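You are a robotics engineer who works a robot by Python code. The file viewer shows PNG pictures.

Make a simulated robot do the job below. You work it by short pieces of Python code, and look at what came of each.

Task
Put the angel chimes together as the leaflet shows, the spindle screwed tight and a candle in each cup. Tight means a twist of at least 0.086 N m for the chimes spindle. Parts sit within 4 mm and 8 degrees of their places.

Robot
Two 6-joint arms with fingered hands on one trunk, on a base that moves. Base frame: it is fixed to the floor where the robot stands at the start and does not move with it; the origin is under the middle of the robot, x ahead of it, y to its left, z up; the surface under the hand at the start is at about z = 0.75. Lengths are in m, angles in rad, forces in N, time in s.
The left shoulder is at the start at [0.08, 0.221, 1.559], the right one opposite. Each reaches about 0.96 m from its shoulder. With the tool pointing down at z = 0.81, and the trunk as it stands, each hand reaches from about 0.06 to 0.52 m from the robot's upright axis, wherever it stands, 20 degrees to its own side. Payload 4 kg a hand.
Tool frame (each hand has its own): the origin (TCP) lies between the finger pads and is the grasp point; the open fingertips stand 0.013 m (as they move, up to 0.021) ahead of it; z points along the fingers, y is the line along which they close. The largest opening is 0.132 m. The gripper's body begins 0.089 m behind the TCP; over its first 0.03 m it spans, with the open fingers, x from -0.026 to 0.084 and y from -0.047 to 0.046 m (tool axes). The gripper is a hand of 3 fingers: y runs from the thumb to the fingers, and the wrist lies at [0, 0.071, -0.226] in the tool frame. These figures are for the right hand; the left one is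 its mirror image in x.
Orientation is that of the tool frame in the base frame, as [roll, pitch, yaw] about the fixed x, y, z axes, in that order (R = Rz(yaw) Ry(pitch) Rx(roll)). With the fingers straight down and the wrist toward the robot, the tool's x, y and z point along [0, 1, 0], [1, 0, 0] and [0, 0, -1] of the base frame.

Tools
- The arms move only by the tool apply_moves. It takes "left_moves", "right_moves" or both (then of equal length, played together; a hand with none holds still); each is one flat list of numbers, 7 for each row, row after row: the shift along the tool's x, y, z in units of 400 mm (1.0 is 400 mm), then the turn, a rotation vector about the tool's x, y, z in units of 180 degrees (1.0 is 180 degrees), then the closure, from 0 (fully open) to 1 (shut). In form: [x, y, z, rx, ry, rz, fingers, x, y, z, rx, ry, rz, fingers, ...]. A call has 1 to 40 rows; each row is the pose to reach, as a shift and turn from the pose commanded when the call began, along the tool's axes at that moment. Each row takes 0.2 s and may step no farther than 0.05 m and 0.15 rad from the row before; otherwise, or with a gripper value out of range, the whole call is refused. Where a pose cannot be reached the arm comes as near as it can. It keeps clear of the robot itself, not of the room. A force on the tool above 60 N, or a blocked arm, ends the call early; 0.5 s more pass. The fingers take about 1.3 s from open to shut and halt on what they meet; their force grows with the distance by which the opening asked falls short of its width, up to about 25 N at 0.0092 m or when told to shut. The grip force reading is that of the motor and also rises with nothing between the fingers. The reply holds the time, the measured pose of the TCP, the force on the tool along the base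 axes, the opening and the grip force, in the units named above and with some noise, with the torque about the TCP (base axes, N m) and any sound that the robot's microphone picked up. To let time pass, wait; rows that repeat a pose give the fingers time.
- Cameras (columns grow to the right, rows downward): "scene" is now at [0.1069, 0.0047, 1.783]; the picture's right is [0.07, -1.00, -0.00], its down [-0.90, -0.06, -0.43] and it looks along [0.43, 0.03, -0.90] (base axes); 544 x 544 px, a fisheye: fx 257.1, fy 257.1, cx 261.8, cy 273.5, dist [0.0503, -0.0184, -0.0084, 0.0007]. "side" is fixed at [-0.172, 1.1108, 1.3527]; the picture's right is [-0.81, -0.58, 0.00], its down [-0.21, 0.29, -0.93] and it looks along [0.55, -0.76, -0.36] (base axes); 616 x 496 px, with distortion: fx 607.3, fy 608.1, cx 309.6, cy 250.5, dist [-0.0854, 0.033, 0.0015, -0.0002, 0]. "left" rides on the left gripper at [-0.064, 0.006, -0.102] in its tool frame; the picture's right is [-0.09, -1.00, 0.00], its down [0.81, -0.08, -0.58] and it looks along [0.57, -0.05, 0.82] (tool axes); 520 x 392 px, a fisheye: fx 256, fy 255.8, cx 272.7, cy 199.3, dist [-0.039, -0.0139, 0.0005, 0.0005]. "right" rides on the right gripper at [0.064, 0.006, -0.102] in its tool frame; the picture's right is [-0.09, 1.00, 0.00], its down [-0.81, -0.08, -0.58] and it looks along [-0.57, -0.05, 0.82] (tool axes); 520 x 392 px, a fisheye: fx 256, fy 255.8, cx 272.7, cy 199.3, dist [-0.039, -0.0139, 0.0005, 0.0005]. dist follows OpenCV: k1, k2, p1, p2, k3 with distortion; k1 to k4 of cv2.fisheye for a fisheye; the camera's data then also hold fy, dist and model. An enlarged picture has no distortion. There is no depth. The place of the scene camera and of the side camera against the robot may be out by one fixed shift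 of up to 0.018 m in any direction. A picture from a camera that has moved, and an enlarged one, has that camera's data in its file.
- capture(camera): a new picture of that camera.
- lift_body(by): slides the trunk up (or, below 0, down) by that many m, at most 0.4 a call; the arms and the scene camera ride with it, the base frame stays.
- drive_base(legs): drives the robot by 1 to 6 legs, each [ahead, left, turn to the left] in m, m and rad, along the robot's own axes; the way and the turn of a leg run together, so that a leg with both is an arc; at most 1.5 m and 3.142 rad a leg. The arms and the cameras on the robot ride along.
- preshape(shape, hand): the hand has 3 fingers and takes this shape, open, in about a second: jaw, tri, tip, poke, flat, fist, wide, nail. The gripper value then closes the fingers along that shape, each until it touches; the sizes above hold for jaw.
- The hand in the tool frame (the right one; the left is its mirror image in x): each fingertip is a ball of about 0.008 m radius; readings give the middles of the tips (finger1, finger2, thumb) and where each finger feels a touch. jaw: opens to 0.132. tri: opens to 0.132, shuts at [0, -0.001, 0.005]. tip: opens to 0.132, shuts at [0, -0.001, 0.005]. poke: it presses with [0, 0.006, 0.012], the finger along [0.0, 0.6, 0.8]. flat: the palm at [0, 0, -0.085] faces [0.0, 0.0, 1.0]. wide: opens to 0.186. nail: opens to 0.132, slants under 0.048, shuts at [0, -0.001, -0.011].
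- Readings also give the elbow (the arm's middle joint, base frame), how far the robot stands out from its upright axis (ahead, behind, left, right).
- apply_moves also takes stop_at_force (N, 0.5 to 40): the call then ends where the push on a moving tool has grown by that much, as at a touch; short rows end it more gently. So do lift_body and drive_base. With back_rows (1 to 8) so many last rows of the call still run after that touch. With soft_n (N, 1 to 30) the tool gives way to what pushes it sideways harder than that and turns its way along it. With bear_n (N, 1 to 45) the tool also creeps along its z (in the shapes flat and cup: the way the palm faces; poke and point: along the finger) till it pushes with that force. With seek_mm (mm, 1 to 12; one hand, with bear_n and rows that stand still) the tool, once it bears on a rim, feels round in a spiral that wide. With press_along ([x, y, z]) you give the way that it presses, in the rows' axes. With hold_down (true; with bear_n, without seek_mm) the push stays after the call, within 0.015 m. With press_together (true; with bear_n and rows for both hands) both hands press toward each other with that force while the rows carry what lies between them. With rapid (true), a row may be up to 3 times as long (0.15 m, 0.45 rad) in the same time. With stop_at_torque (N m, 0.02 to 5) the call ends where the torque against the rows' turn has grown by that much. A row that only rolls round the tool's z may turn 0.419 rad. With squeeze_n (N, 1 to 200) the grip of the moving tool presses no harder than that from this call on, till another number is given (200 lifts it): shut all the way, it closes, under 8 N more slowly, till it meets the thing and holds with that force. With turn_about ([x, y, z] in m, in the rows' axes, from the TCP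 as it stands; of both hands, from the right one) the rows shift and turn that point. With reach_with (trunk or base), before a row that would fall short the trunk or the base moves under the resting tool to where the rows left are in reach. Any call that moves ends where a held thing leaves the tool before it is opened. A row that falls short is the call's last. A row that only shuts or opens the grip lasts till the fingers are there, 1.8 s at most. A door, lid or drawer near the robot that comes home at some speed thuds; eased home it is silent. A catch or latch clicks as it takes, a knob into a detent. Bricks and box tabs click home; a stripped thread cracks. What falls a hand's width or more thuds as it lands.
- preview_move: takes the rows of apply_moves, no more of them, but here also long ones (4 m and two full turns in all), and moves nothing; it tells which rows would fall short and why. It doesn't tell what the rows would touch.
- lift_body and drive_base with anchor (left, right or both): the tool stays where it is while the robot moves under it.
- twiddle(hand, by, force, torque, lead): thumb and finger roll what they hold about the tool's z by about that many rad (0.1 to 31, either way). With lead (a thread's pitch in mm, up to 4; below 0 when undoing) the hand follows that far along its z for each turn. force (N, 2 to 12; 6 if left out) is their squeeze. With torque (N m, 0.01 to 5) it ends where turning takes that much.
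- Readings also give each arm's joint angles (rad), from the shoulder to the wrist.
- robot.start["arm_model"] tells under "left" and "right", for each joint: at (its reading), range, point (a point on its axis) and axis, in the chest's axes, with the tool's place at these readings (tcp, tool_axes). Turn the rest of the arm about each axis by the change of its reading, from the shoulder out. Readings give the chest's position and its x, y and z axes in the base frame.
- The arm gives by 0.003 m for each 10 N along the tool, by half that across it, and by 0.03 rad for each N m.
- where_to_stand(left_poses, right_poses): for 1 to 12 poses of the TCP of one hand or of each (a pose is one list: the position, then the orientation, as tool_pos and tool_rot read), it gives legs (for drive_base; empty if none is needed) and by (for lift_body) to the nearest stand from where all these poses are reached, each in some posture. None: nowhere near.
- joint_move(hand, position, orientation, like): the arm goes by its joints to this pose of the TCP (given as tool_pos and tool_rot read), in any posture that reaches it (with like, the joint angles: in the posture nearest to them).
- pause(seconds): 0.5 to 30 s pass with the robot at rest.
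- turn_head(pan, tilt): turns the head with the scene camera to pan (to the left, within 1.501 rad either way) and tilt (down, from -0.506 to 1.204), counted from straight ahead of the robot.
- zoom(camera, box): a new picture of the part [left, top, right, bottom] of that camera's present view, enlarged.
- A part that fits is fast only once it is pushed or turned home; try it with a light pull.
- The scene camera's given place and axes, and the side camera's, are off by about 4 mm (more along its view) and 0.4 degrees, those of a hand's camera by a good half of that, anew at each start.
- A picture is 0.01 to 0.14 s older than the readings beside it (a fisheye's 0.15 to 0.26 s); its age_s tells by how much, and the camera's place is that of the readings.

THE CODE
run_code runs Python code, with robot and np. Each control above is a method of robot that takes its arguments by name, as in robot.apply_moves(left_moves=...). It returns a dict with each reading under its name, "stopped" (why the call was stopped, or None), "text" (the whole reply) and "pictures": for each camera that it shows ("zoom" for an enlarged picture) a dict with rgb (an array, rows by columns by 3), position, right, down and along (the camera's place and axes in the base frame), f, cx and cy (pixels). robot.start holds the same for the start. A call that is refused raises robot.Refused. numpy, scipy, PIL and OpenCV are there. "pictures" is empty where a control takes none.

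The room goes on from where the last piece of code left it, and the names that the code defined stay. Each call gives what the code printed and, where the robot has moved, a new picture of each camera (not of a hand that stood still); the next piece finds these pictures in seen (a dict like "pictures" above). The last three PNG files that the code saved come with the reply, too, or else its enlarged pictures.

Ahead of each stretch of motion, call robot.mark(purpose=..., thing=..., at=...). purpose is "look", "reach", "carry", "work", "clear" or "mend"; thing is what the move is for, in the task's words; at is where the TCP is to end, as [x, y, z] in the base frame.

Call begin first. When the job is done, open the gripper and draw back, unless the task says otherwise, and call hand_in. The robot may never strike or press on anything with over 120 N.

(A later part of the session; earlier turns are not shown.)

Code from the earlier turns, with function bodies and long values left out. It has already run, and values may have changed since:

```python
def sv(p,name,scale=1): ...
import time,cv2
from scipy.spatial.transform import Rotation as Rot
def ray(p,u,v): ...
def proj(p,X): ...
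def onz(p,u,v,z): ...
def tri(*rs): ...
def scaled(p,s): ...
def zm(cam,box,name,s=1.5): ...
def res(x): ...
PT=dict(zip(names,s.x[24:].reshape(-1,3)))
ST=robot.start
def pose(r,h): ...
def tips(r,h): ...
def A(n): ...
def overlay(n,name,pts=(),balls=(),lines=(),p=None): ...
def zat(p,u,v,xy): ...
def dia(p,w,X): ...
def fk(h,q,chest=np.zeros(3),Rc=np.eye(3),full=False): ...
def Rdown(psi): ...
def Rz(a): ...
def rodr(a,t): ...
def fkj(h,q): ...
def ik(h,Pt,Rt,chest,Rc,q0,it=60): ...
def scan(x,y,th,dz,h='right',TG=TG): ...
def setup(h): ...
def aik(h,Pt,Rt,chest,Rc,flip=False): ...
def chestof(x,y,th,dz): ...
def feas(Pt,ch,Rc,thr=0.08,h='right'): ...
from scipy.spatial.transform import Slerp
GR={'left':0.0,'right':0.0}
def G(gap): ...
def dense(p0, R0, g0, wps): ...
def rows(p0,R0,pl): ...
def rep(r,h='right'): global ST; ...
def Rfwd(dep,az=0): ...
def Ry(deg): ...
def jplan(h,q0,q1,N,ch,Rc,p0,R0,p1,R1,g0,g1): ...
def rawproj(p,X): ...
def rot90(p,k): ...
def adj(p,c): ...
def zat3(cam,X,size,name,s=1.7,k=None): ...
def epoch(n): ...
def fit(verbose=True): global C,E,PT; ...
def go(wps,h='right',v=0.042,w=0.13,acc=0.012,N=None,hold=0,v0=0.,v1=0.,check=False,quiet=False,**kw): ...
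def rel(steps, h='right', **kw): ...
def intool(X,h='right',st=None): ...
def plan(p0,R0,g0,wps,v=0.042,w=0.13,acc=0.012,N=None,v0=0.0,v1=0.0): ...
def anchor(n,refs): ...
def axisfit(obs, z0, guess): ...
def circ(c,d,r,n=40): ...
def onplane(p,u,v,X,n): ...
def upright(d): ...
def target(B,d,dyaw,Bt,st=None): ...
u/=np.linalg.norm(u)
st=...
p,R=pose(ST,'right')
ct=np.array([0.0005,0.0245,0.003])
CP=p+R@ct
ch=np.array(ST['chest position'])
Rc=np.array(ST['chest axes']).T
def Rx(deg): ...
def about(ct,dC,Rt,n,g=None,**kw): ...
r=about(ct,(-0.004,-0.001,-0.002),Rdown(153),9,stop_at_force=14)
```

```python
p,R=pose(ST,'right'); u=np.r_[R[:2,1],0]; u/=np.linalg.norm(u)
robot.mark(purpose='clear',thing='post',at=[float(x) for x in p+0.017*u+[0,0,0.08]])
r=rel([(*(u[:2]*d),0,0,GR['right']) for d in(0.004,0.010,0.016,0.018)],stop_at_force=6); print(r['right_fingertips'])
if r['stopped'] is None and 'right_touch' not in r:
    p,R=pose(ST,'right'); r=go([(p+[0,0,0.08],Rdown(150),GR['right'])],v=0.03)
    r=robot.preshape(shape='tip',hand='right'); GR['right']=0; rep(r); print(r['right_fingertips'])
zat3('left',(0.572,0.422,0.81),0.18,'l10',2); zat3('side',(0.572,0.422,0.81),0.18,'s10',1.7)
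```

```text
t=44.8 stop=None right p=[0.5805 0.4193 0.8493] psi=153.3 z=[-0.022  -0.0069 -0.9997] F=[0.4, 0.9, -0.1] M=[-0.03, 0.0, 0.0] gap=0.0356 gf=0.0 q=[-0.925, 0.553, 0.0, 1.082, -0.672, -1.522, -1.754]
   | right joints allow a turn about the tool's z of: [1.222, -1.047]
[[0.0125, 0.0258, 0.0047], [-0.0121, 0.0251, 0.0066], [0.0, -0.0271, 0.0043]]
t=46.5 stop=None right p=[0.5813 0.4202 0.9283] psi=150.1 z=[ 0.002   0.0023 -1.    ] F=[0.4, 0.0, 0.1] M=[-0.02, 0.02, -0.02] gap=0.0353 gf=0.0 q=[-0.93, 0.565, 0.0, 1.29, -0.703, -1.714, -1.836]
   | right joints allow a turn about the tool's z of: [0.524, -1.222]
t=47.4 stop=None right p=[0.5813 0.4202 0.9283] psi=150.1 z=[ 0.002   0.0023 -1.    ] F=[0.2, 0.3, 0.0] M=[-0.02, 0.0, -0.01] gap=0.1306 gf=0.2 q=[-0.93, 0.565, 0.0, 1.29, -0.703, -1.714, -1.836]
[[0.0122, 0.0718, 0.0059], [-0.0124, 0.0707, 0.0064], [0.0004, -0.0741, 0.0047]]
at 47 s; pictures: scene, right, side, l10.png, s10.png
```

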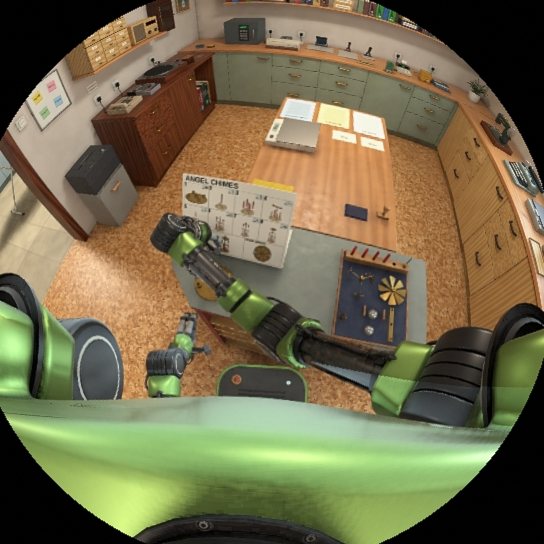

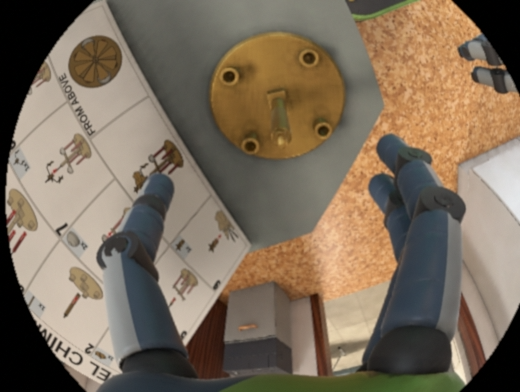

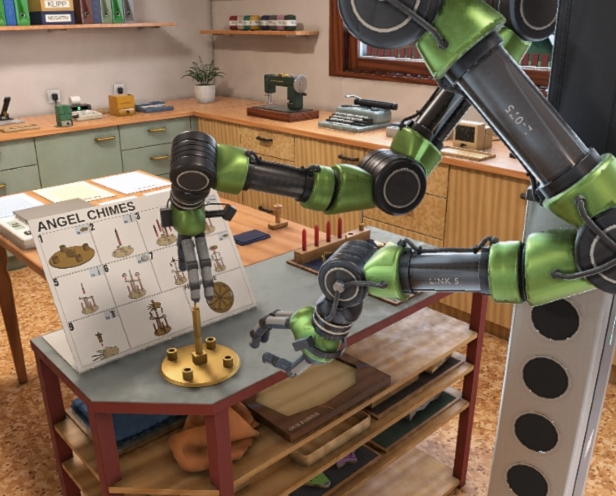

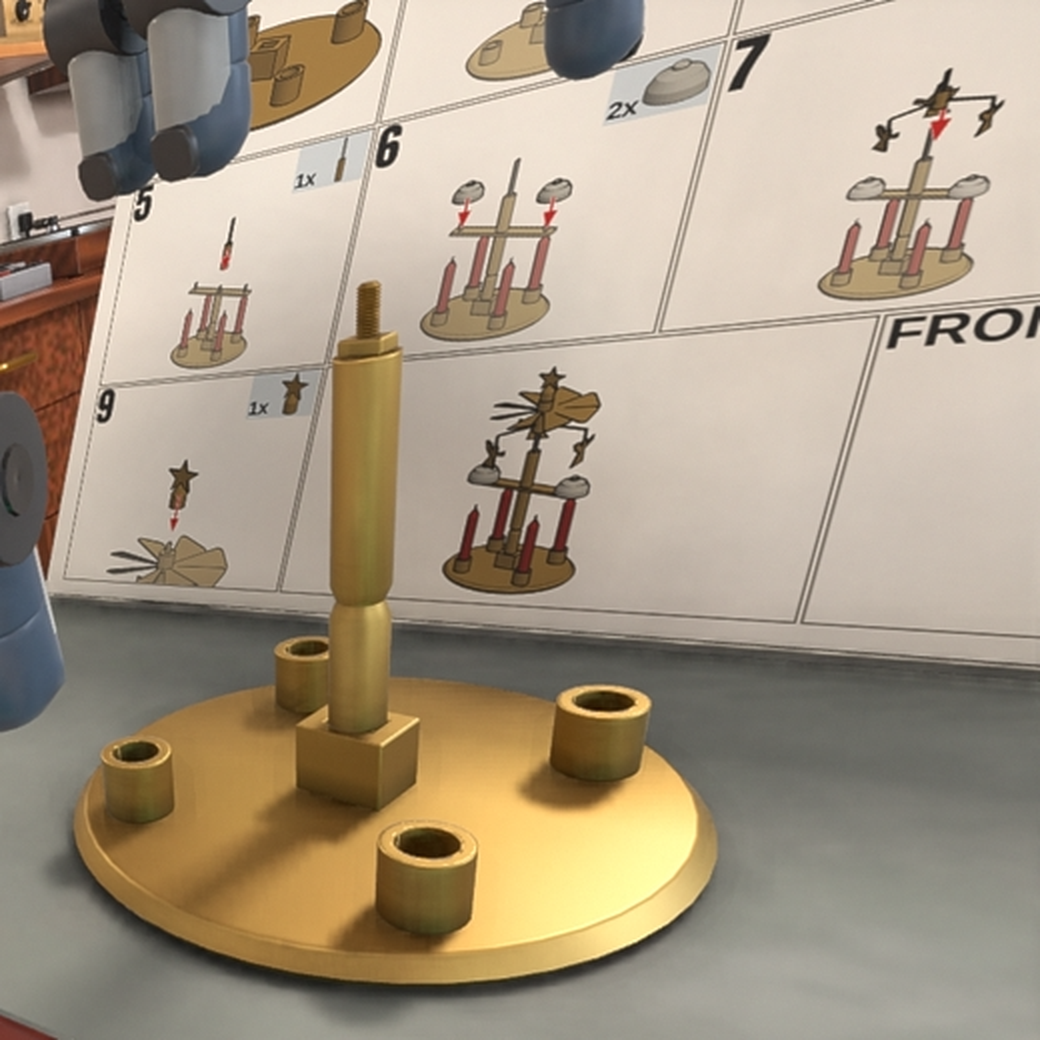

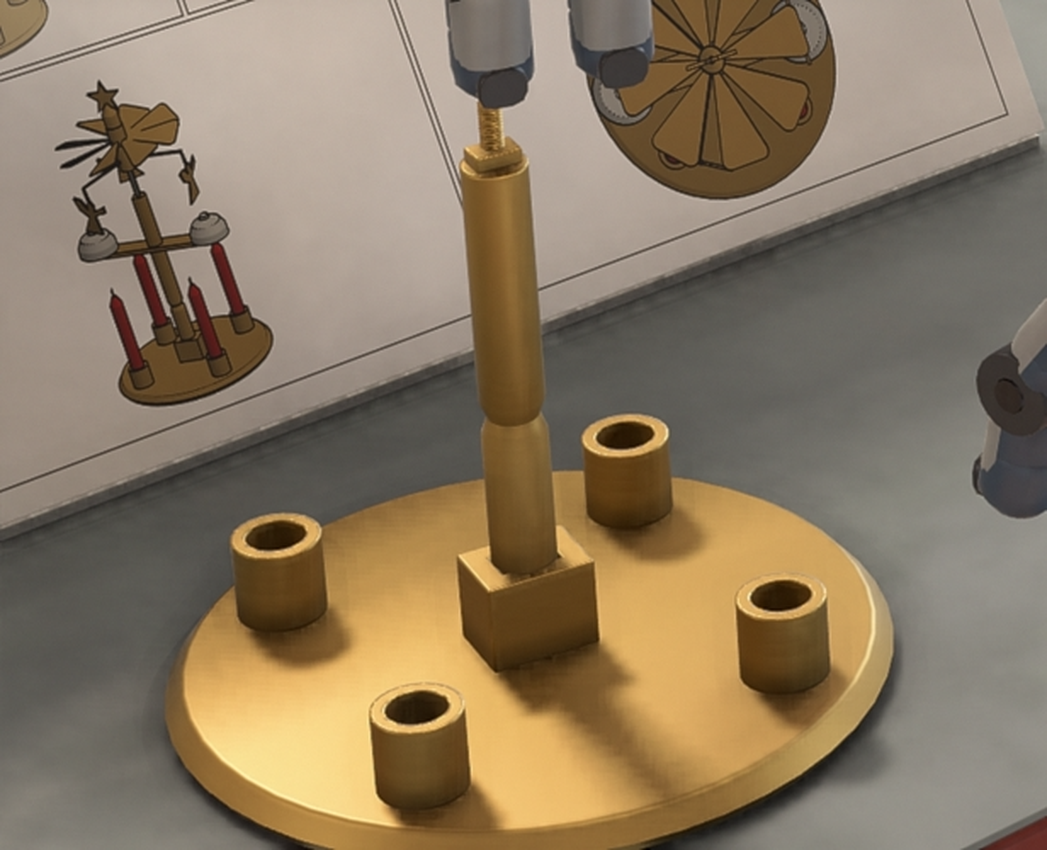

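```python
zat3('right',(0.572,0.422,0.78),0.15,'r10',1.9)
s=A('s10'); l=A('l10')
cu=np.array([tri(ray(s,*a),ray(l,*b))[0] for a,b in[((276,535),(309,648)),((625,434),(601,701)),((781,596),(427,843)),((417,707),(137,750))]]); print(cu,cu.mean(0))
print('yaw',np.degrees(np.arctan2(*(cu[0]+cu[3]-cu[1]-cu[2])[1::-1])))
c,d=axisfit([(s,523,545,0),(s,516.5,450,0),(s,510,380,0),(s,496,180,0),(l,358.5,715,0),(l,360,640,0),(l,362,580,0),(l,366,370,0),(l,369,290,0)],0.78,cu.mean(0)); print(c,d)
print(zat(l,370,283,c+d*0.105),zat(s,494,150,c+d*0.092),zat(s,495,165,c+d*0.09))
```

```text
[[0.6265 0.4449 0.7755]
 [0.5961 0.3711 0.7761]
 [0.5219 0.4005 0.7756]
 [0.5519 0.4748 0.7759]] [0.5741 0.4228 0.7758]
yaw 67.8136771811676
axis res mm [-0.    0.11 -0.15  0.04  0.01 -0.05  0.08 -0.13  0.09]
[0.5747 0.4227 0.78  ] [-0.0046  0.0021  1.    ]
(np.float64(0.8839270702536842), np.float64(0.00025319168194590203)) (np.float64(0.8732027711458301), np.float64(8.594442421603376e-05)) (np.float64(0.8697999670393683), np.float64(6.023084377031512e-05))
at 47 s; pictures: r10.png
```

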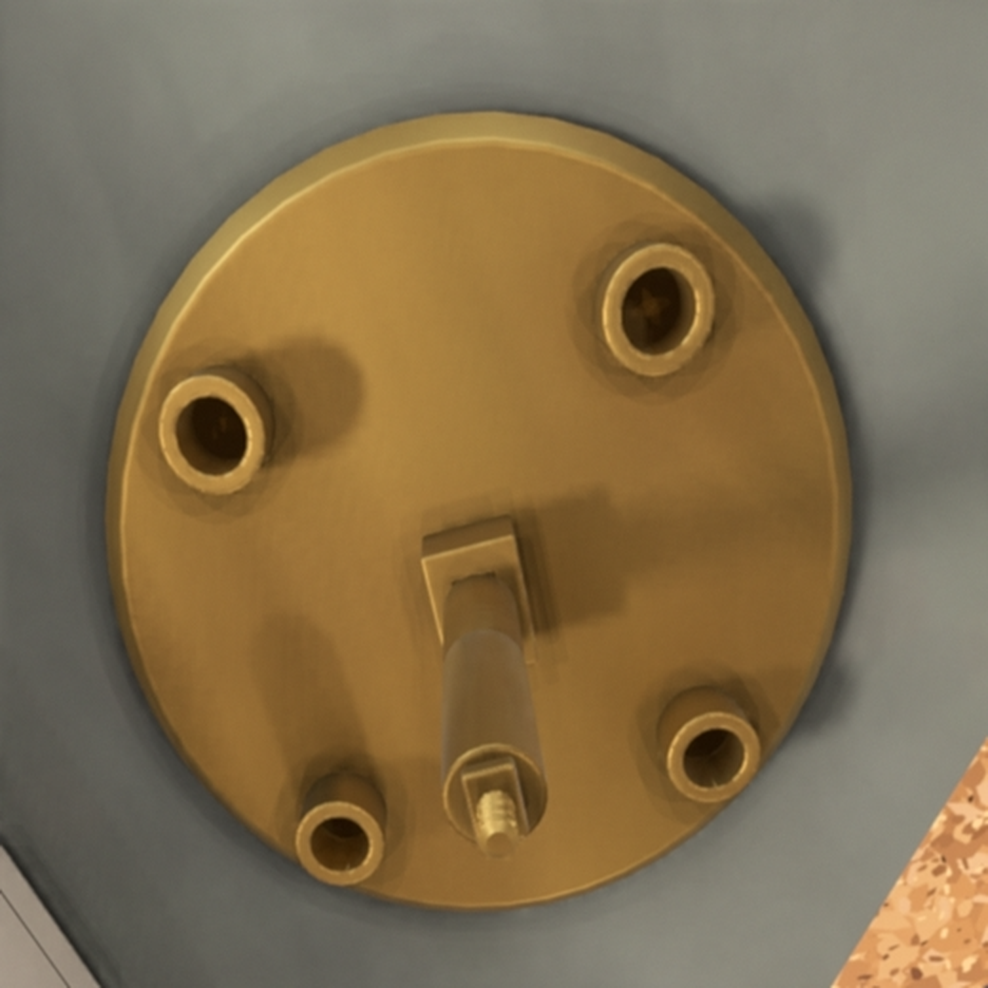

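```python
cs=np.array([onz(s,u,v,0.7767) for u,v in[(276,535),(625,434),(781,596),(417,707)]]); rr=A('r10')
cr=np.array([onz(rr,u,v,0.7767) for u,v in[(340,843),(212,434),(657,309),(713,757)]]); print(cs,cr,cs.mean(0),cr.mean(0))
CUP=cs.copy(); BC=cs.mean(0)
c1=PT['wick1']
robot.mark(purpose='reach',thing='candle',at=[float(c1[0]),float(c1[1]),0.835])
W=[(np.array([0.60,0.13,0.925]),Rdown(140),G(0.05),0.12),(np.r_[c1[:2],0.893],Rdown(135),G(0.028))]
r=go(W,hold=2); print(r['right_fingertips'])
zat3('right',np.r_[c1[:2],0.87],0.09,'r11',1.9); overlay('r11','r11',balls=[(t,0.008) for t in tips(ST,'right')],pts=[c1])
zat3('side',np.r_[c1[:2],0.87],0.14,'s11',1.5); overlay('s11','s11',balls=[(t,0.008) for t in tips(ST,'right')],pts=[c1])
```

```text
[[0.6257 0.4456 0.7767]
 [0.5964 0.3709 0.7767]
 [0.5215 0.4012 0.7767]
 [0.5513 0.4754 0.7767]] [[0.6266 0.4473 0.7767]
 [0.5969 0.3727 0.7767]
 [0.5225 0.4022 0.7767]
 [0.5522 0.477  0.7767]] [0.5737 0.4232 0.7767] [0.5745 0.4248 0.7767]
t=51.5 stop=None right p=[ 0.7131 -0.1086  0.8917] psi=135.2 z=[-0.0011  0.0025 -1.    ] F=[0.1, 0.3, -0.8] M=[0.0, -0.02, 0.07] gap=0.0285 gf=0.1 q=[0.112, 0.307, 0.0, 1.587, -0.424, -1.339, -2.482]
   | left_mean force: [-0.02, -0.27, 0.04] | right_mean force: [-0.09, -0.01, -0.15] | right joints allow a turn about the tool's z of: [1.222, -0.349]
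[[0.0127, 0.0223, 0.0048], [-0.0122, 0.0218, 0.0049], [0.0004, -0.0239, 0.0043]]
at 52 s; pictures: scene, right, side, r11.png, s11.png
```

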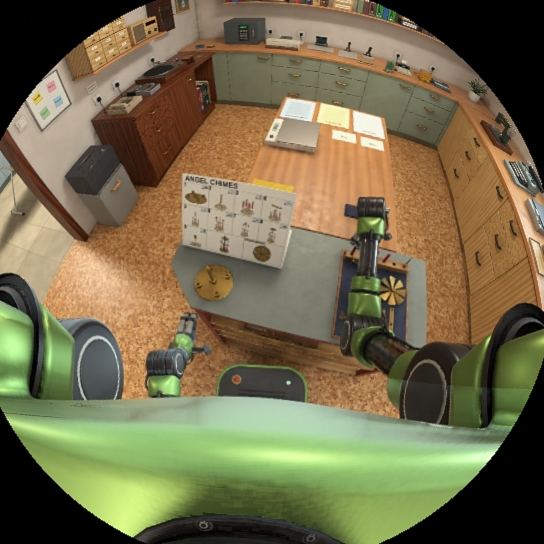

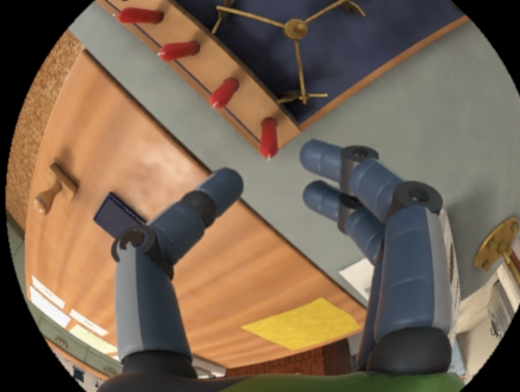

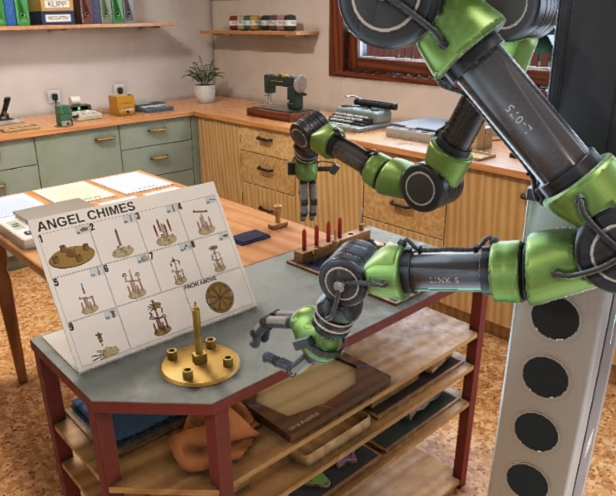

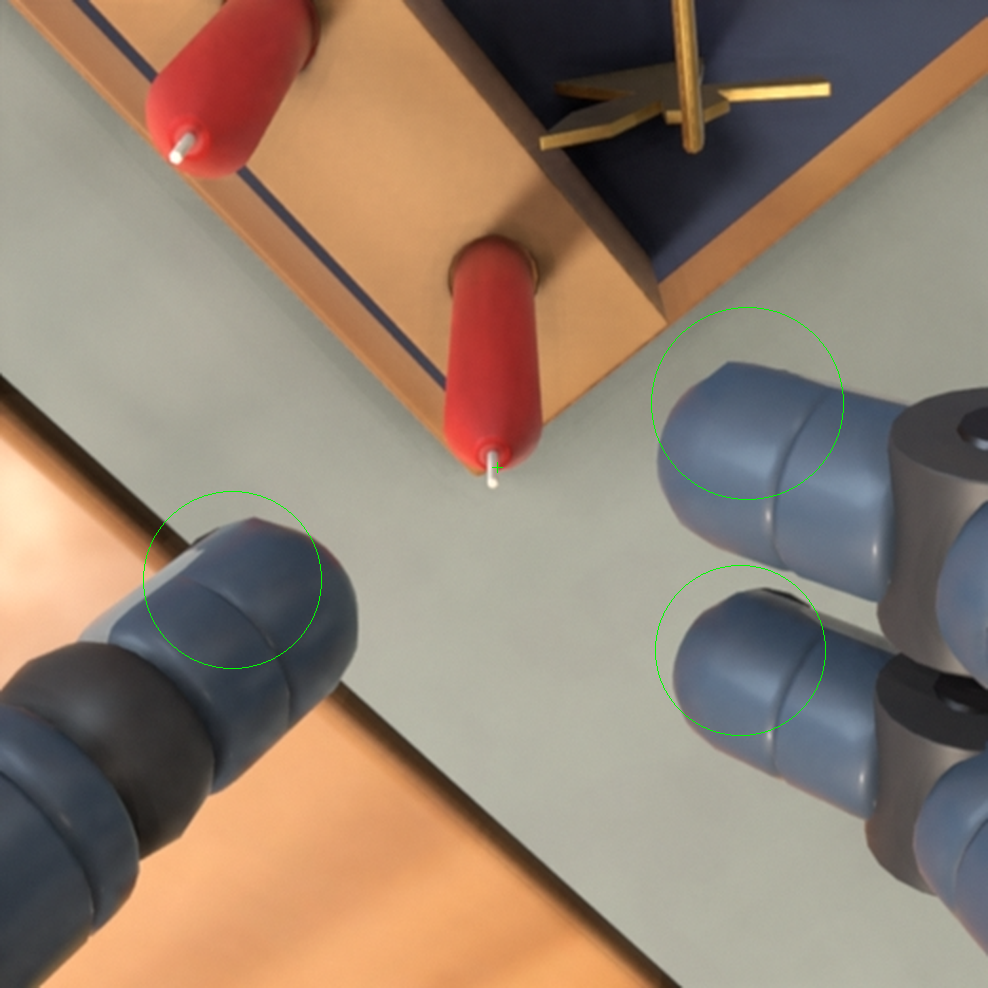

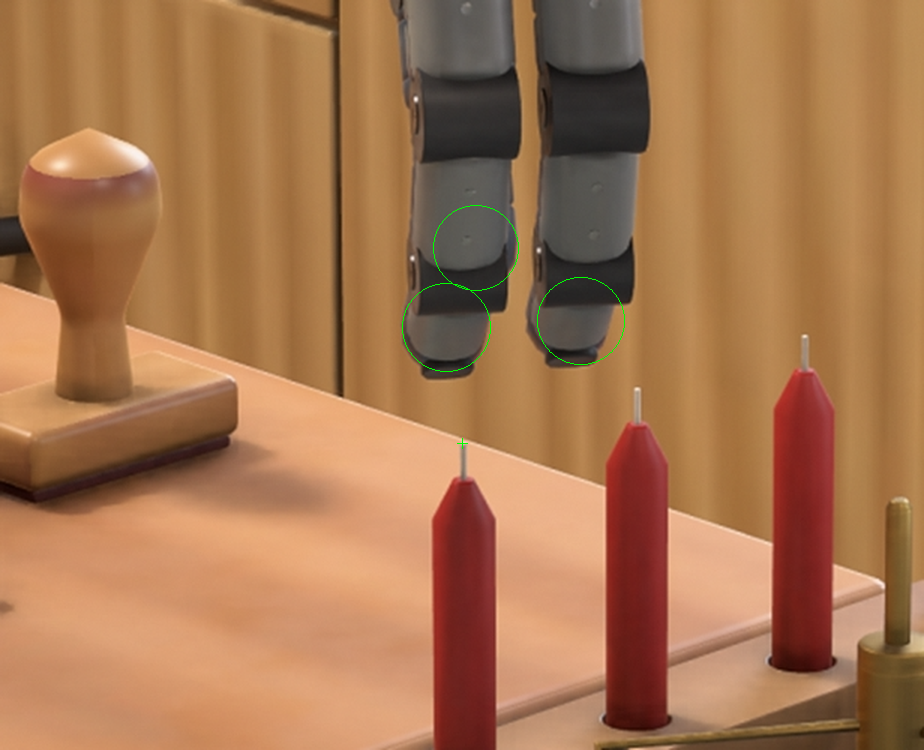

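```python
rr=A('r11'); X=onz(rr,492,484,0.8567); X2=onz(rr,493,274,0.790); print(X,X2,tri(ray(rr,492,484),ray(A('s11'),463,441)),onz(rr,176,157,0.8567))
cxy=(X[:2]+X2[:2])/2; Rg=Rdown(135); pg=np.r_[cxy,0.836]-Rg@[0,0.003,0]
r=go([(pg+[0,0,0.03],Rg,GR['right'],0.01),(pg,Rg,GR['right'])],v=0.025,hold=1)
zat3('right',np.r_[cxy,0.835],0.07,'r12',1.7); print(intool(np.r_[cxy,0.831]))
```

```text
[ 0.7196 -0.1041  0.8567] [ 0.7187 -0.105   0.79  ] (array([ 0.7184, -0.1048,  0.8575]), [np.float64(0.9), np.float64(0.9)]) [ 0.7119 -0.1495  0.8567]
t=53.0 stop=None right p=[ 0.7236 -0.1046  0.8364] psi=134.6 z=[-0.0018  0.0033 -1.    ] F=[-0.3, 0.0, -1.2] M=[-0.01, 0.01, 0.0] gap=0.0284 gf=0.0 q=[0.103, 0.314, 0.0, 1.412, -0.456, -1.196, -2.395]
   | right joints allow a turn about the tool's z of: [1.571, -0.524]
[0.0031 0.0032 0.0054]
at 53 s; pictures: scene, right, side, r12.png
```

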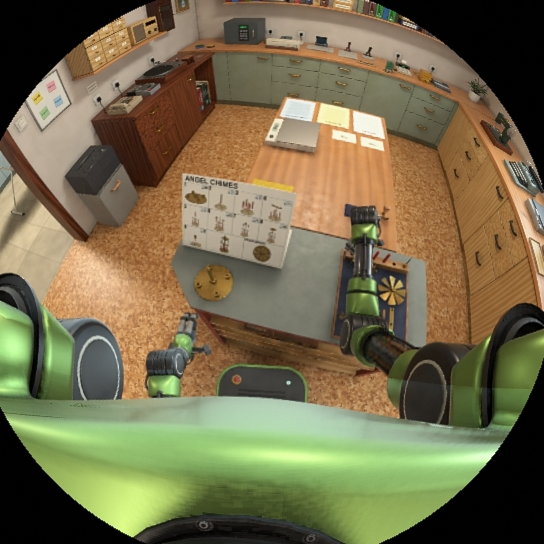

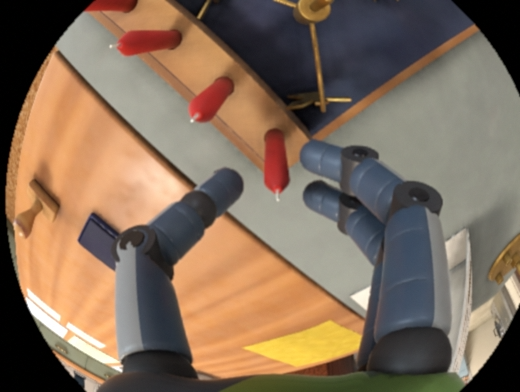

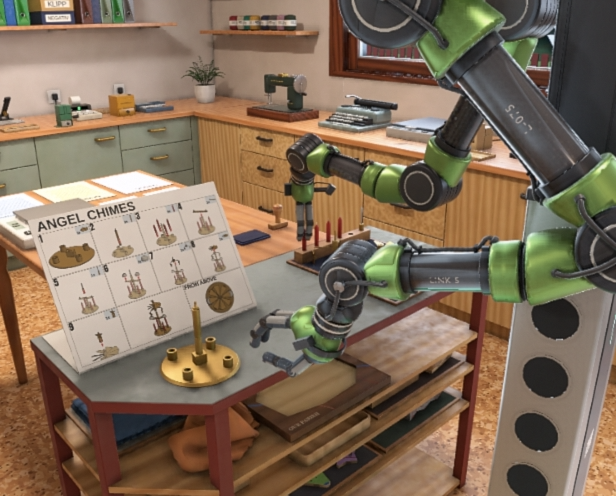

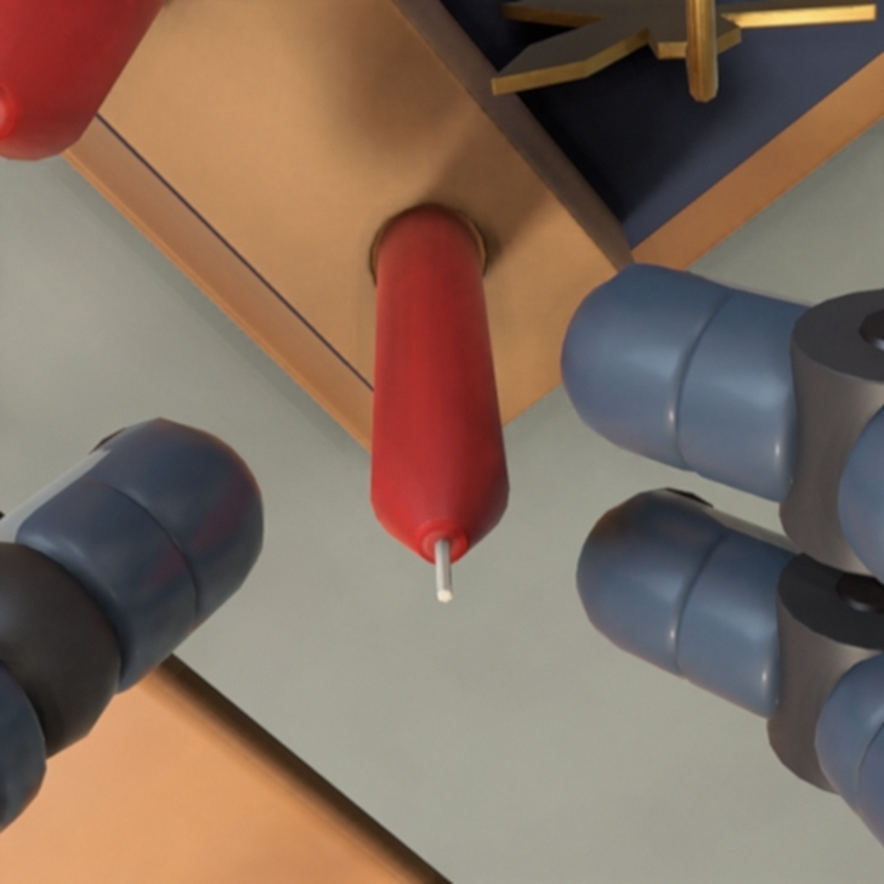

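```python
rr=A('r12'); X=onz(rr,445,596,0.8567); X2=onz(rr,429,259,0.790); Xg=X2+(X-X2)*(0.831-0.79)/(0.8567-0.79); d=intool(Xg); print(X,X2,d)
p,R=pose(ST,'right'); sh=R@np.array([d[0],d[1]-0.003,0]); print(sh)
r=rel([(sh[0],sh[1],0,0,G(0.02)),(sh[0],sh[1],0,0,G(0.002))],squeeze_n=4); print(r['right_fingertips'])
r=robot.pause(seconds=0.5); rep(r); print(r['right_fingertips'])
zat3('right',np.r_[cxy,0.835],0.07,'r12',1.7)
```

```text
[ 0.7181 -0.1053  0.8567] [ 0.7186 -0.105   0.79  ] [0.0042 0.0033 0.0054]
[-0.0032 -0.0027 -0.    ]
t=55.4 stop=None right p=[ 0.7198 -0.1059  0.8358] psi=134.6 z=[-0.0004  0.0047 -1.    ] F=[-0.2, -0.1, 0.2] M=[0.0, -0.01, -0.06] gap=0.0 gf=4.1 q=[0.108, 0.307, 0.0, 1.424, -0.452, -1.196, -2.4]
   | right_touch: [[0.006, 0.0056, 0.0056], [-0.0061, 0.0059, 0.0046], [-0.0003, -0.0021, 0.0046]] | right joints allow a turn about the tool's z of: [1.571, -0.349]
[[0.012, 0.0081, 0.0064], [-0.0128, 0.0084, 0.0056], [-0.0006, -0.0092, 0.0045]]
t=55.9 stop=None right p=[ 0.7197 -0.1075  0.8359] psi=134.6 z=[-0.0004  0.0047 -1.    ] F=[-0.2, 0.1, 0.2] M=[-0.03, 0.03, -0.02] gap=0.0 gf=3.9 q=[0.106, 0.305, 0.0, 1.424, -0.452, -1.197, -2.4]
   | left_mean force: [-0.4, 0.0, 0.36] | right_mean force: [-0.22, 0.14, -0.07] | right_touch: [[0.0057, 0.0054, 0.0054], [-0.0055, 0.0062, 0.0044], [-0.0003, -0.0019, 0.0052]]
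[[0.012, 0.0081, 0.0064], [-0.0128, 0.0084, 0.0056], [-0.0006, -0.0092, 0.0045]]
at 56 s; pictures: scene, right, side, r12.png
```

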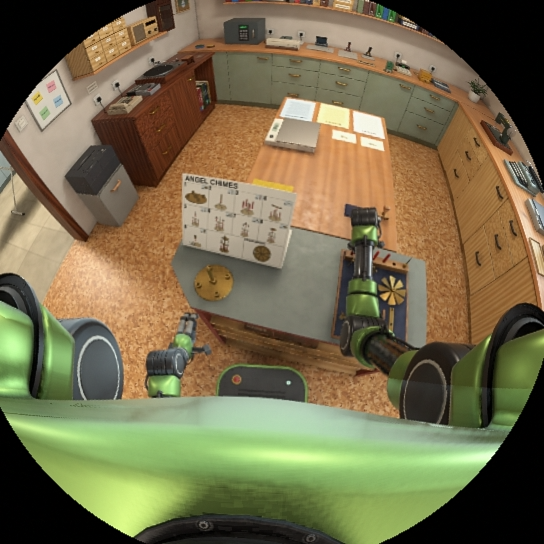

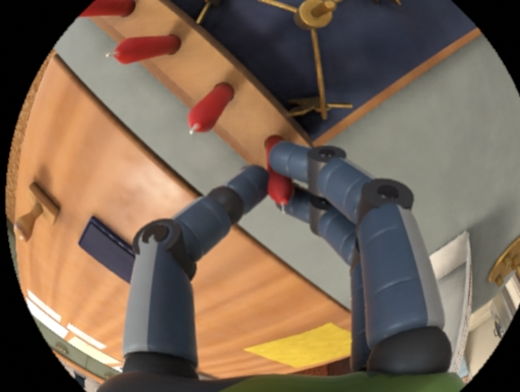

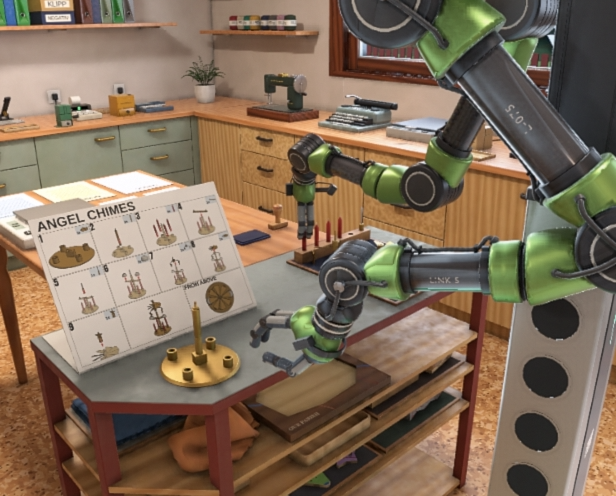

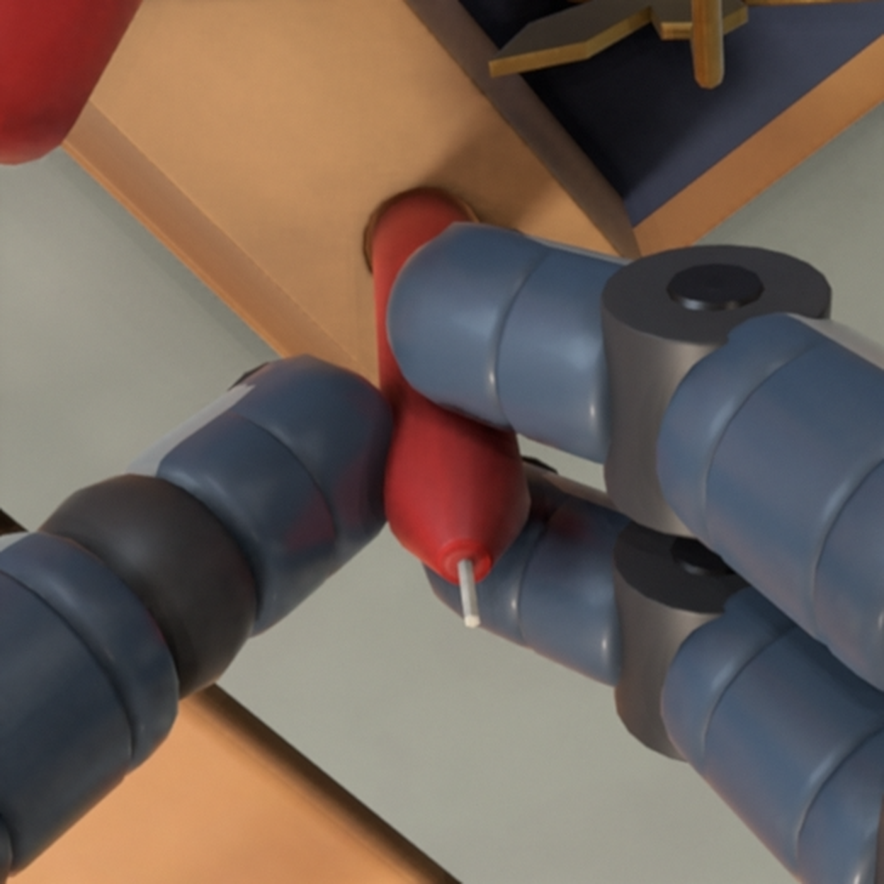

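```python
ch=np.array(ST['chest position']); Rc=np.array(ST['chest axes']).T
for i,cp in enumerate(CUP): print(i,[(psi,round(float(aik('right',np.r_[cp[:2],0.835],Rdown(psi),ch,Rc)[1]),2),round(float(aik('right',np.r_[cp[:2],0.91],Rdown(psi),ch,Rc)[1]),2)) for psi in range(130,201,10)])
def carry_candle(i,psi,check=False,ct=(0,0.0038,0),off=(0,0,0)):
    p,R=pose(ST,'right'); Rt=Rdown(psi); hov=np.r_[CUP[i][:2],0.858]-Rt@np.array(ct)+off; g=GR['right']; ps0=np.degrees(np.arctan2(R[1,1],R[0,1]))
    lift=0.075 if p[1]>-0.12 else 0.085
    W=[(p+[0,0,0.03],R,g,0),(p+[0,0,lift+0.01],R,g,0.035)]
    if p[1]<-0.12: W.append((np.array([0.70,-0.06,0.92]),Rdown(ps0+0.15*(psi-ps0)),g,0.08))
    W+=[(np.array([0.60,0.16,0.91]),Rdown(ps0+0.6*(psi-ps0)),g,0.1),(np.r_[hov[:2],0.905],Rt,g,0.03),(hov,Rt,g)]
    if not check: robot.mark(purpose='carry',thing='candle',at=[float(hov[0]),float(hov[1]),0.835])
    return go(W,v0=(0.032,0.012),v1=(0.012,0.01),hold=2,check=check)
pl=carry_candle(0,155,check=True)
```

```text
0 [(130, -0.18, 0.26), (140, -0.06, 0.37), (150, 0.15, 0.46), (160, 0.28, 0.54), (170, 0.37, 0.62), (180, 0.45, 0.68), (190, 0.51, 0.57), (200, 0.47, 0.38)]
1 [(130, 0.32, 0.16), (140, 0.41, 0.25), (150, 0.51, 0.34), (160, 0.6, 0.43), (170, 0.69, 0.52), (180, 0.75, 0.6), (190, 0.56, 0.47), (200, 0.35, 0.29)]
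2 [(130, 0.2, 0.04), (140, 0.29, 0.13), (150, 0.39, 0.23), (160, 0.48, 0.32), (170, 0.58, 0.41), (180, 0.68, 0.5), (190, 0.69, 0.58), (200, 0.5, 0.42)]
3 [(130, 0.06, 0.17), (140, 0.21, 0.25), (150, 0.33, 0.33), (160, 0.43, 0.42), (170, 0.51, 0.51), (180, 0.58, 0.59), (190, 0.63, 0.67), (200, 0.59, 0.5)]
24 rows; margins [0.6, 0.58, 0.57, 0.55, 0.52, 0.53, 0.54, 0.51, 0.47, 0.44, 0.42, 0.39, 0.37, 0.37, 0.37, 0.39, 0.42, 0.46, 0.49, 0.39, 0.35, 0.32, 0.32, 0.32]
every row is in reach
at 56 s; pictures: scene, side
```

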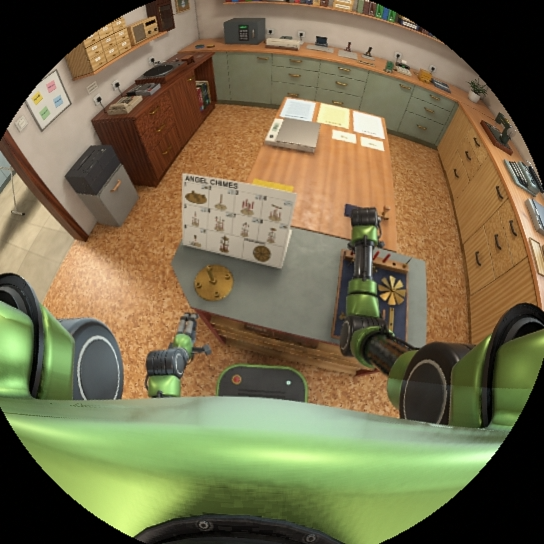

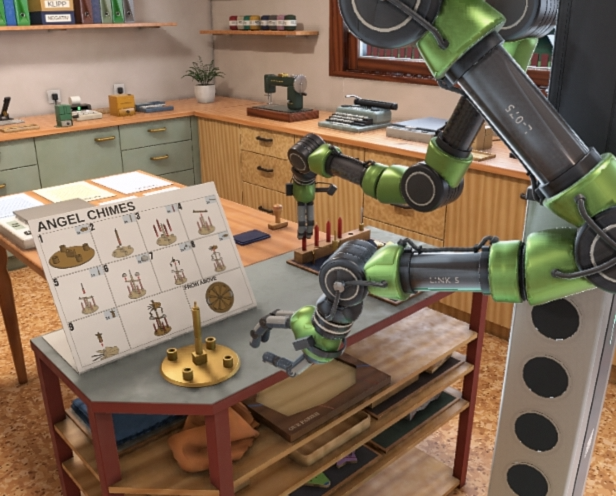

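```python
r=carry_candle(0,155); print(r['right_fingertips'])
X=np.r_[CUP[0][:2],0.805]
zat3('side',X,0.10,'s13',1.7); zat3('left',X,0.10,'l13',1.9); zat3('right',np.r_[CUP[0][:2],0.80],0.07,'r13',1.7)
```

```text
t=61.6 stop=None right p=[0.6297 0.4463 0.8535] psi=154.8 z=[-0.0006 -0.0097 -1.    ] F=[0.2, 0.0, -0.1] M=[-0.04, 0.03, 0.04] gap=0.0 gf=4.2 q=[-0.892, 0.73, 0.0, 0.784, -0.696, -1.382, -1.717]
   | left_mean force: [0.08, -0.05, -0.17] | right_mean force: [-0.2, 0.38, -0.26] | right_touch: [[0.0053, 0.0047, 0.0058], [-0.0065, 0.0057, 0.0055], [-0.0003, -0.0023, 0.0046]] | right joints allow a turn about the tool's z of: [0.349, -1.047]
[[0.0123, 0.0075, 0.0062], [-0.0128, 0.0084, 0.0056], [-0.0006, -0.0092, 0.0045]]
at 62 s; pictures: scene, right, side, s13.png, l13.png, r13.png
```

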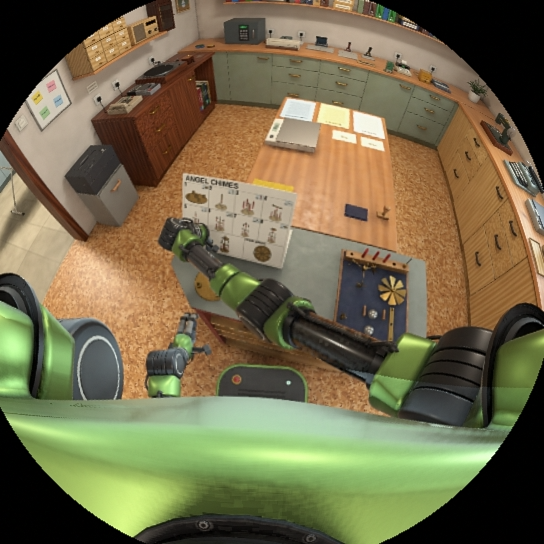

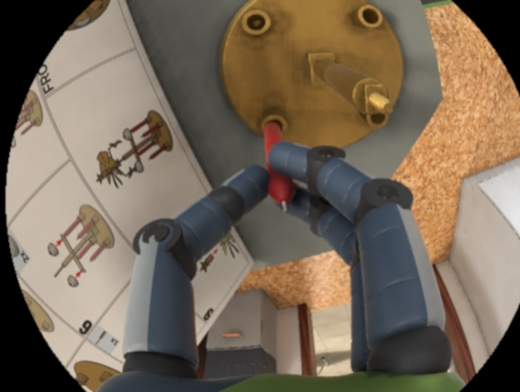

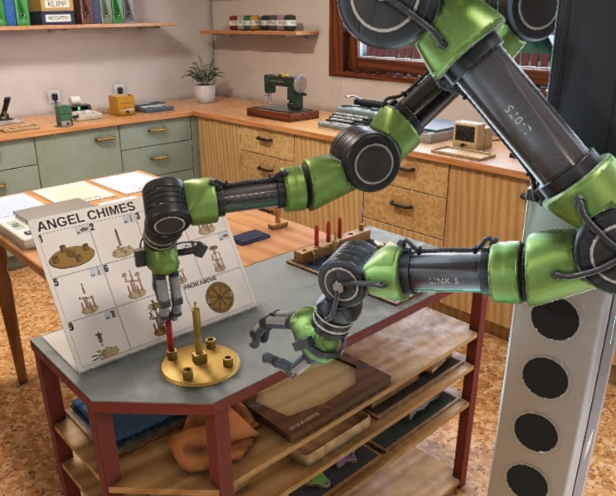

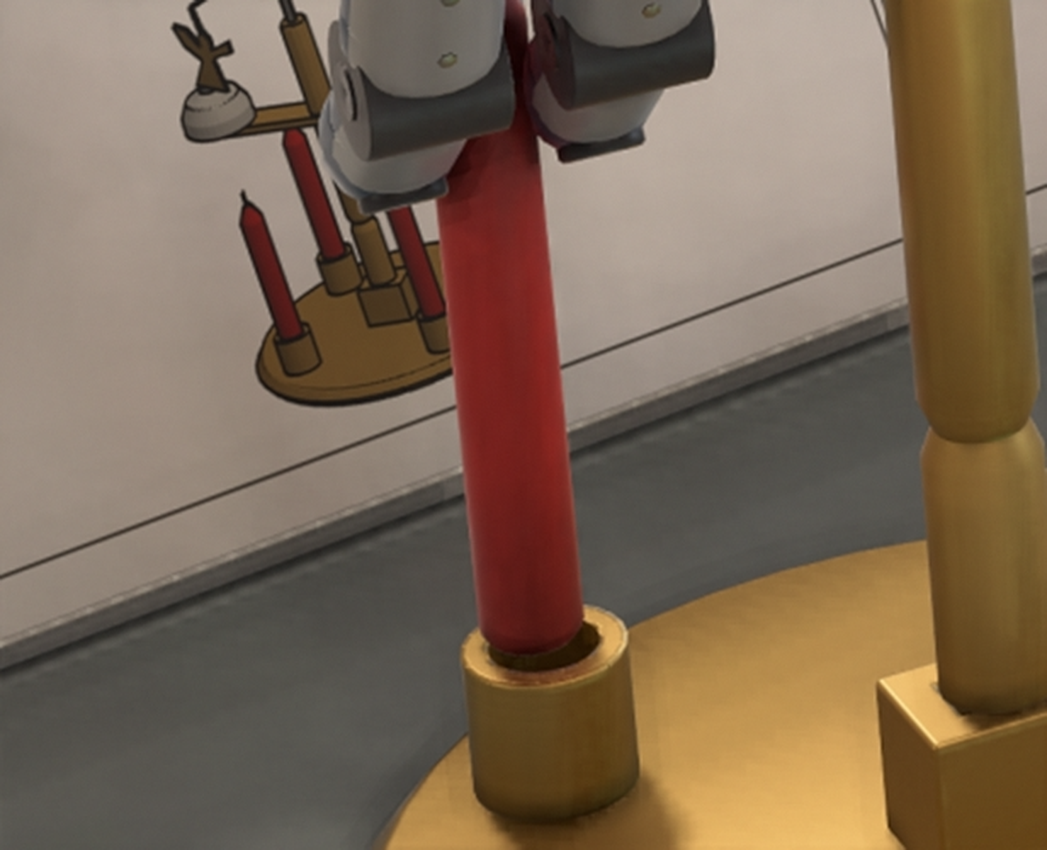

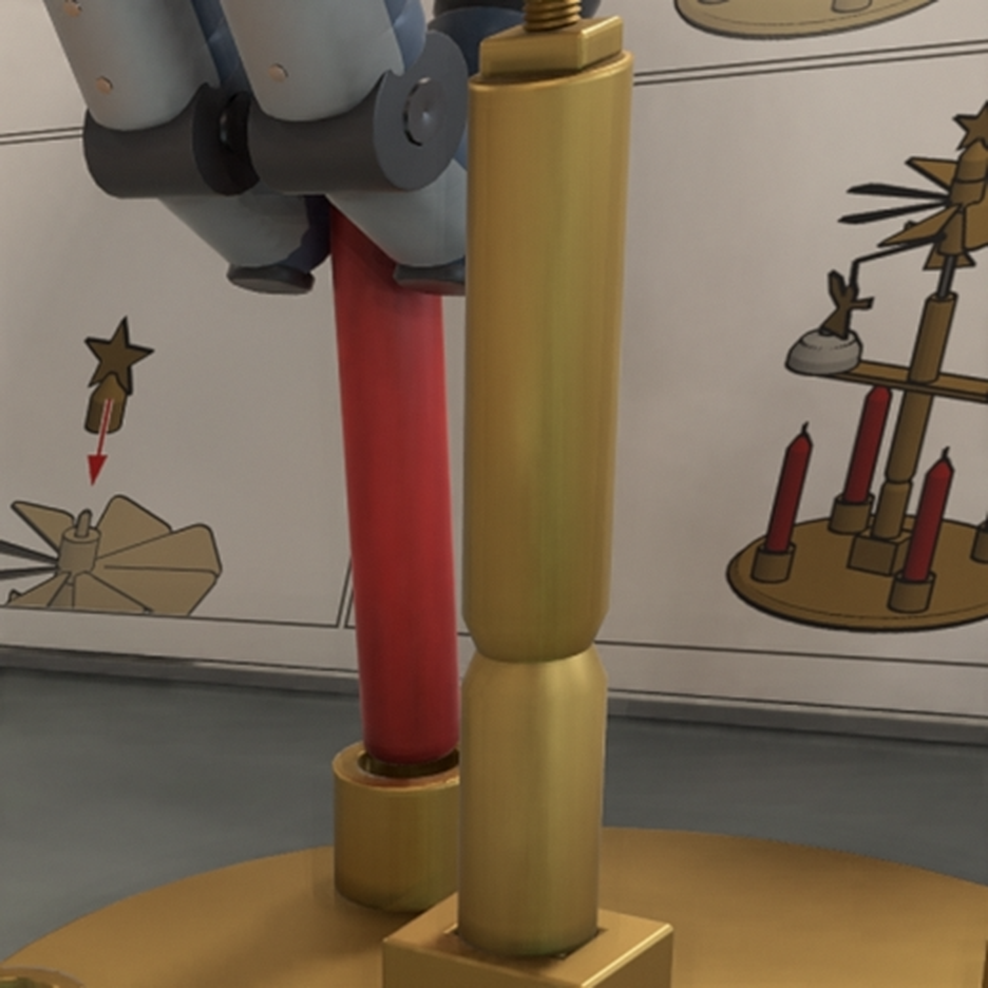

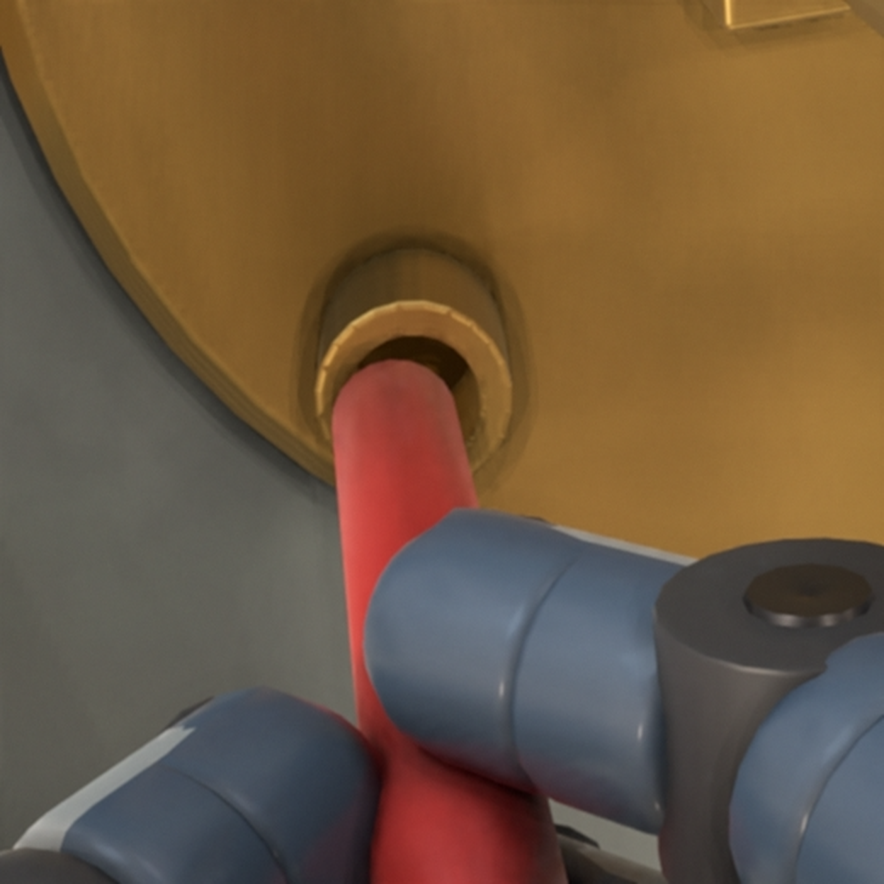

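```python
def rededges(p,u0,vs,half=110):
    im=cv2.GaussianBlur(p['rgb'].astype(float),(0,0),1.5); red=(im[...,0]-im[...,1])/(im.sum(2)+20)-(im[...,1]-im[...,2]).clip(0)/(im.sum(2)+20); out=[]
    for v in vs:
        row=red[int(v)]; u=int(u0); thr=0.5*np.median(row[u-10:u+10])
        if thr<0.08: continue
        a=u
        while a>0 and row[a]>thr: a-=1
        b=u
        while b<len(row)-1 and row[b]>thr: b+=1
        ua=a+(thr-row[a])/(row[a+1]-row[a]); ub=b-(thr-row[b])/(row[b-1]-row[b]); out.append((v,ua,ub)); u0=(ua+ub)/2
    return out
def candlefit(views,z0,guess):
    obs=[]
    for p,u0,v0,v1 in views:
        e=rededges(p,u0,np.linspace(v0,v1,7)); w=np.array([b-a for v,a,b in e]); ok=np.abs(w-np.polyval(np.polyfit([x[0] for x in e],w,1),[x[0] for x in e]))<3; print(p['cam'],np.round(w,0))
        for (v,a,b),k in zip(e,ok):
            if k:
                dd=ray(p,a,v)[1]+ray(p,b,v)[1]; u,vv=proj(p,p['position']+dd); obs.append((p,u,vv,0))
    return axisfit(obs,z0,guess)
s=anchor('s13',[(CUP[0],545,645)]); l=anchor('l13',[(CUP[0],410,762)]); rr=anchor('r13',[(CUP[0],414,397)])
c,d=candlefit([(s,530,610,370),(l,410,730,330),(rr,400,430,495)],0.7767,CUP[0]); print(c-CUP[0],d,np.degrees(np.arccos(d[2])))
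for p,uv in((s,(532,632)),(l,(412,750)),(rr,(396,425))): print(zat(p,*uv,c))
```

```text
s13 anchor mm 0.29
l13 anchor mm 2.11
r13 anchor mm 2.01
side [ 99. 100. 101. 102. 102. 103. 103.]
left [ 92.  95.  98.  99. 101. 103. 105.]
right [126. 127. 129. 130. 131. 132. 134.]
axis res mm [ 0.15  0.18  0.19  0.15  0.13  0.11  0.08 -0.32 -0.25 -0.25 -0.15 -0.09 -0.04  0.02 -0.04  0.    0.13  0.15  0.21  0.22  0.25]
[ 0.0025 -0.0002  0.    ] [-0.0526  0.0435  0.9977] 3.9157751530958116
(np.float64(0.7774597853533534), np.float64(8.153290959761834e-05))
(np.float64(0.7774102883330009), np.float64(0.0004501106819236131))
(np.float64(0.7815383037404182), np.float64(0.000483750622794906))
at 62 s; pictures: none, as the robot has not moved
```

```python
B=c+d*(0.7785-c[2])
pt,Rt=target(B,d,0,CUP[0]+[0,0,0.003])
r=go([(pt,Rt,GR['right'])],v=0.01,w=0.05,acc=0.005,hold=2)
X=np.r_[CUP[0][:2],0.805]
zat3('side',X,0.10,'s13',1.7); zat3('left',X,0.10,'l13',1.9); zat3('right',np.r_[CUP[0][:2],0.80],0.07,'r13',1.7)
```

```text
t=62.8 stop=None right p=[0.6313 0.4418 0.8547] psi=154.8 z=[-0.0533  0.0384 -0.9978] F=[-0.9, -0.8, -0.5] M=[-0.02, -0.03, -0.01] gap=0.0 gf=3.8 q=[-0.86, 0.717, 0.0, 0.826, -0.618, -1.382, -1.761]
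   | left_mean force: [0.08, -0.44, -0.07] | right_mean force: [-0.18, 0.24, -0.2] | right_touch: [[0.0057, 0.0047, 0.0056], [-0.0062, 0.0065, 0.0045], [-0.0005, -0.0018, 0.0044]] | right joints allow a turn about the tool's z of: [0.524, -1.047]
at 63 s; pictures: scene, right, side, s13.png, l13.png, r13.png
```

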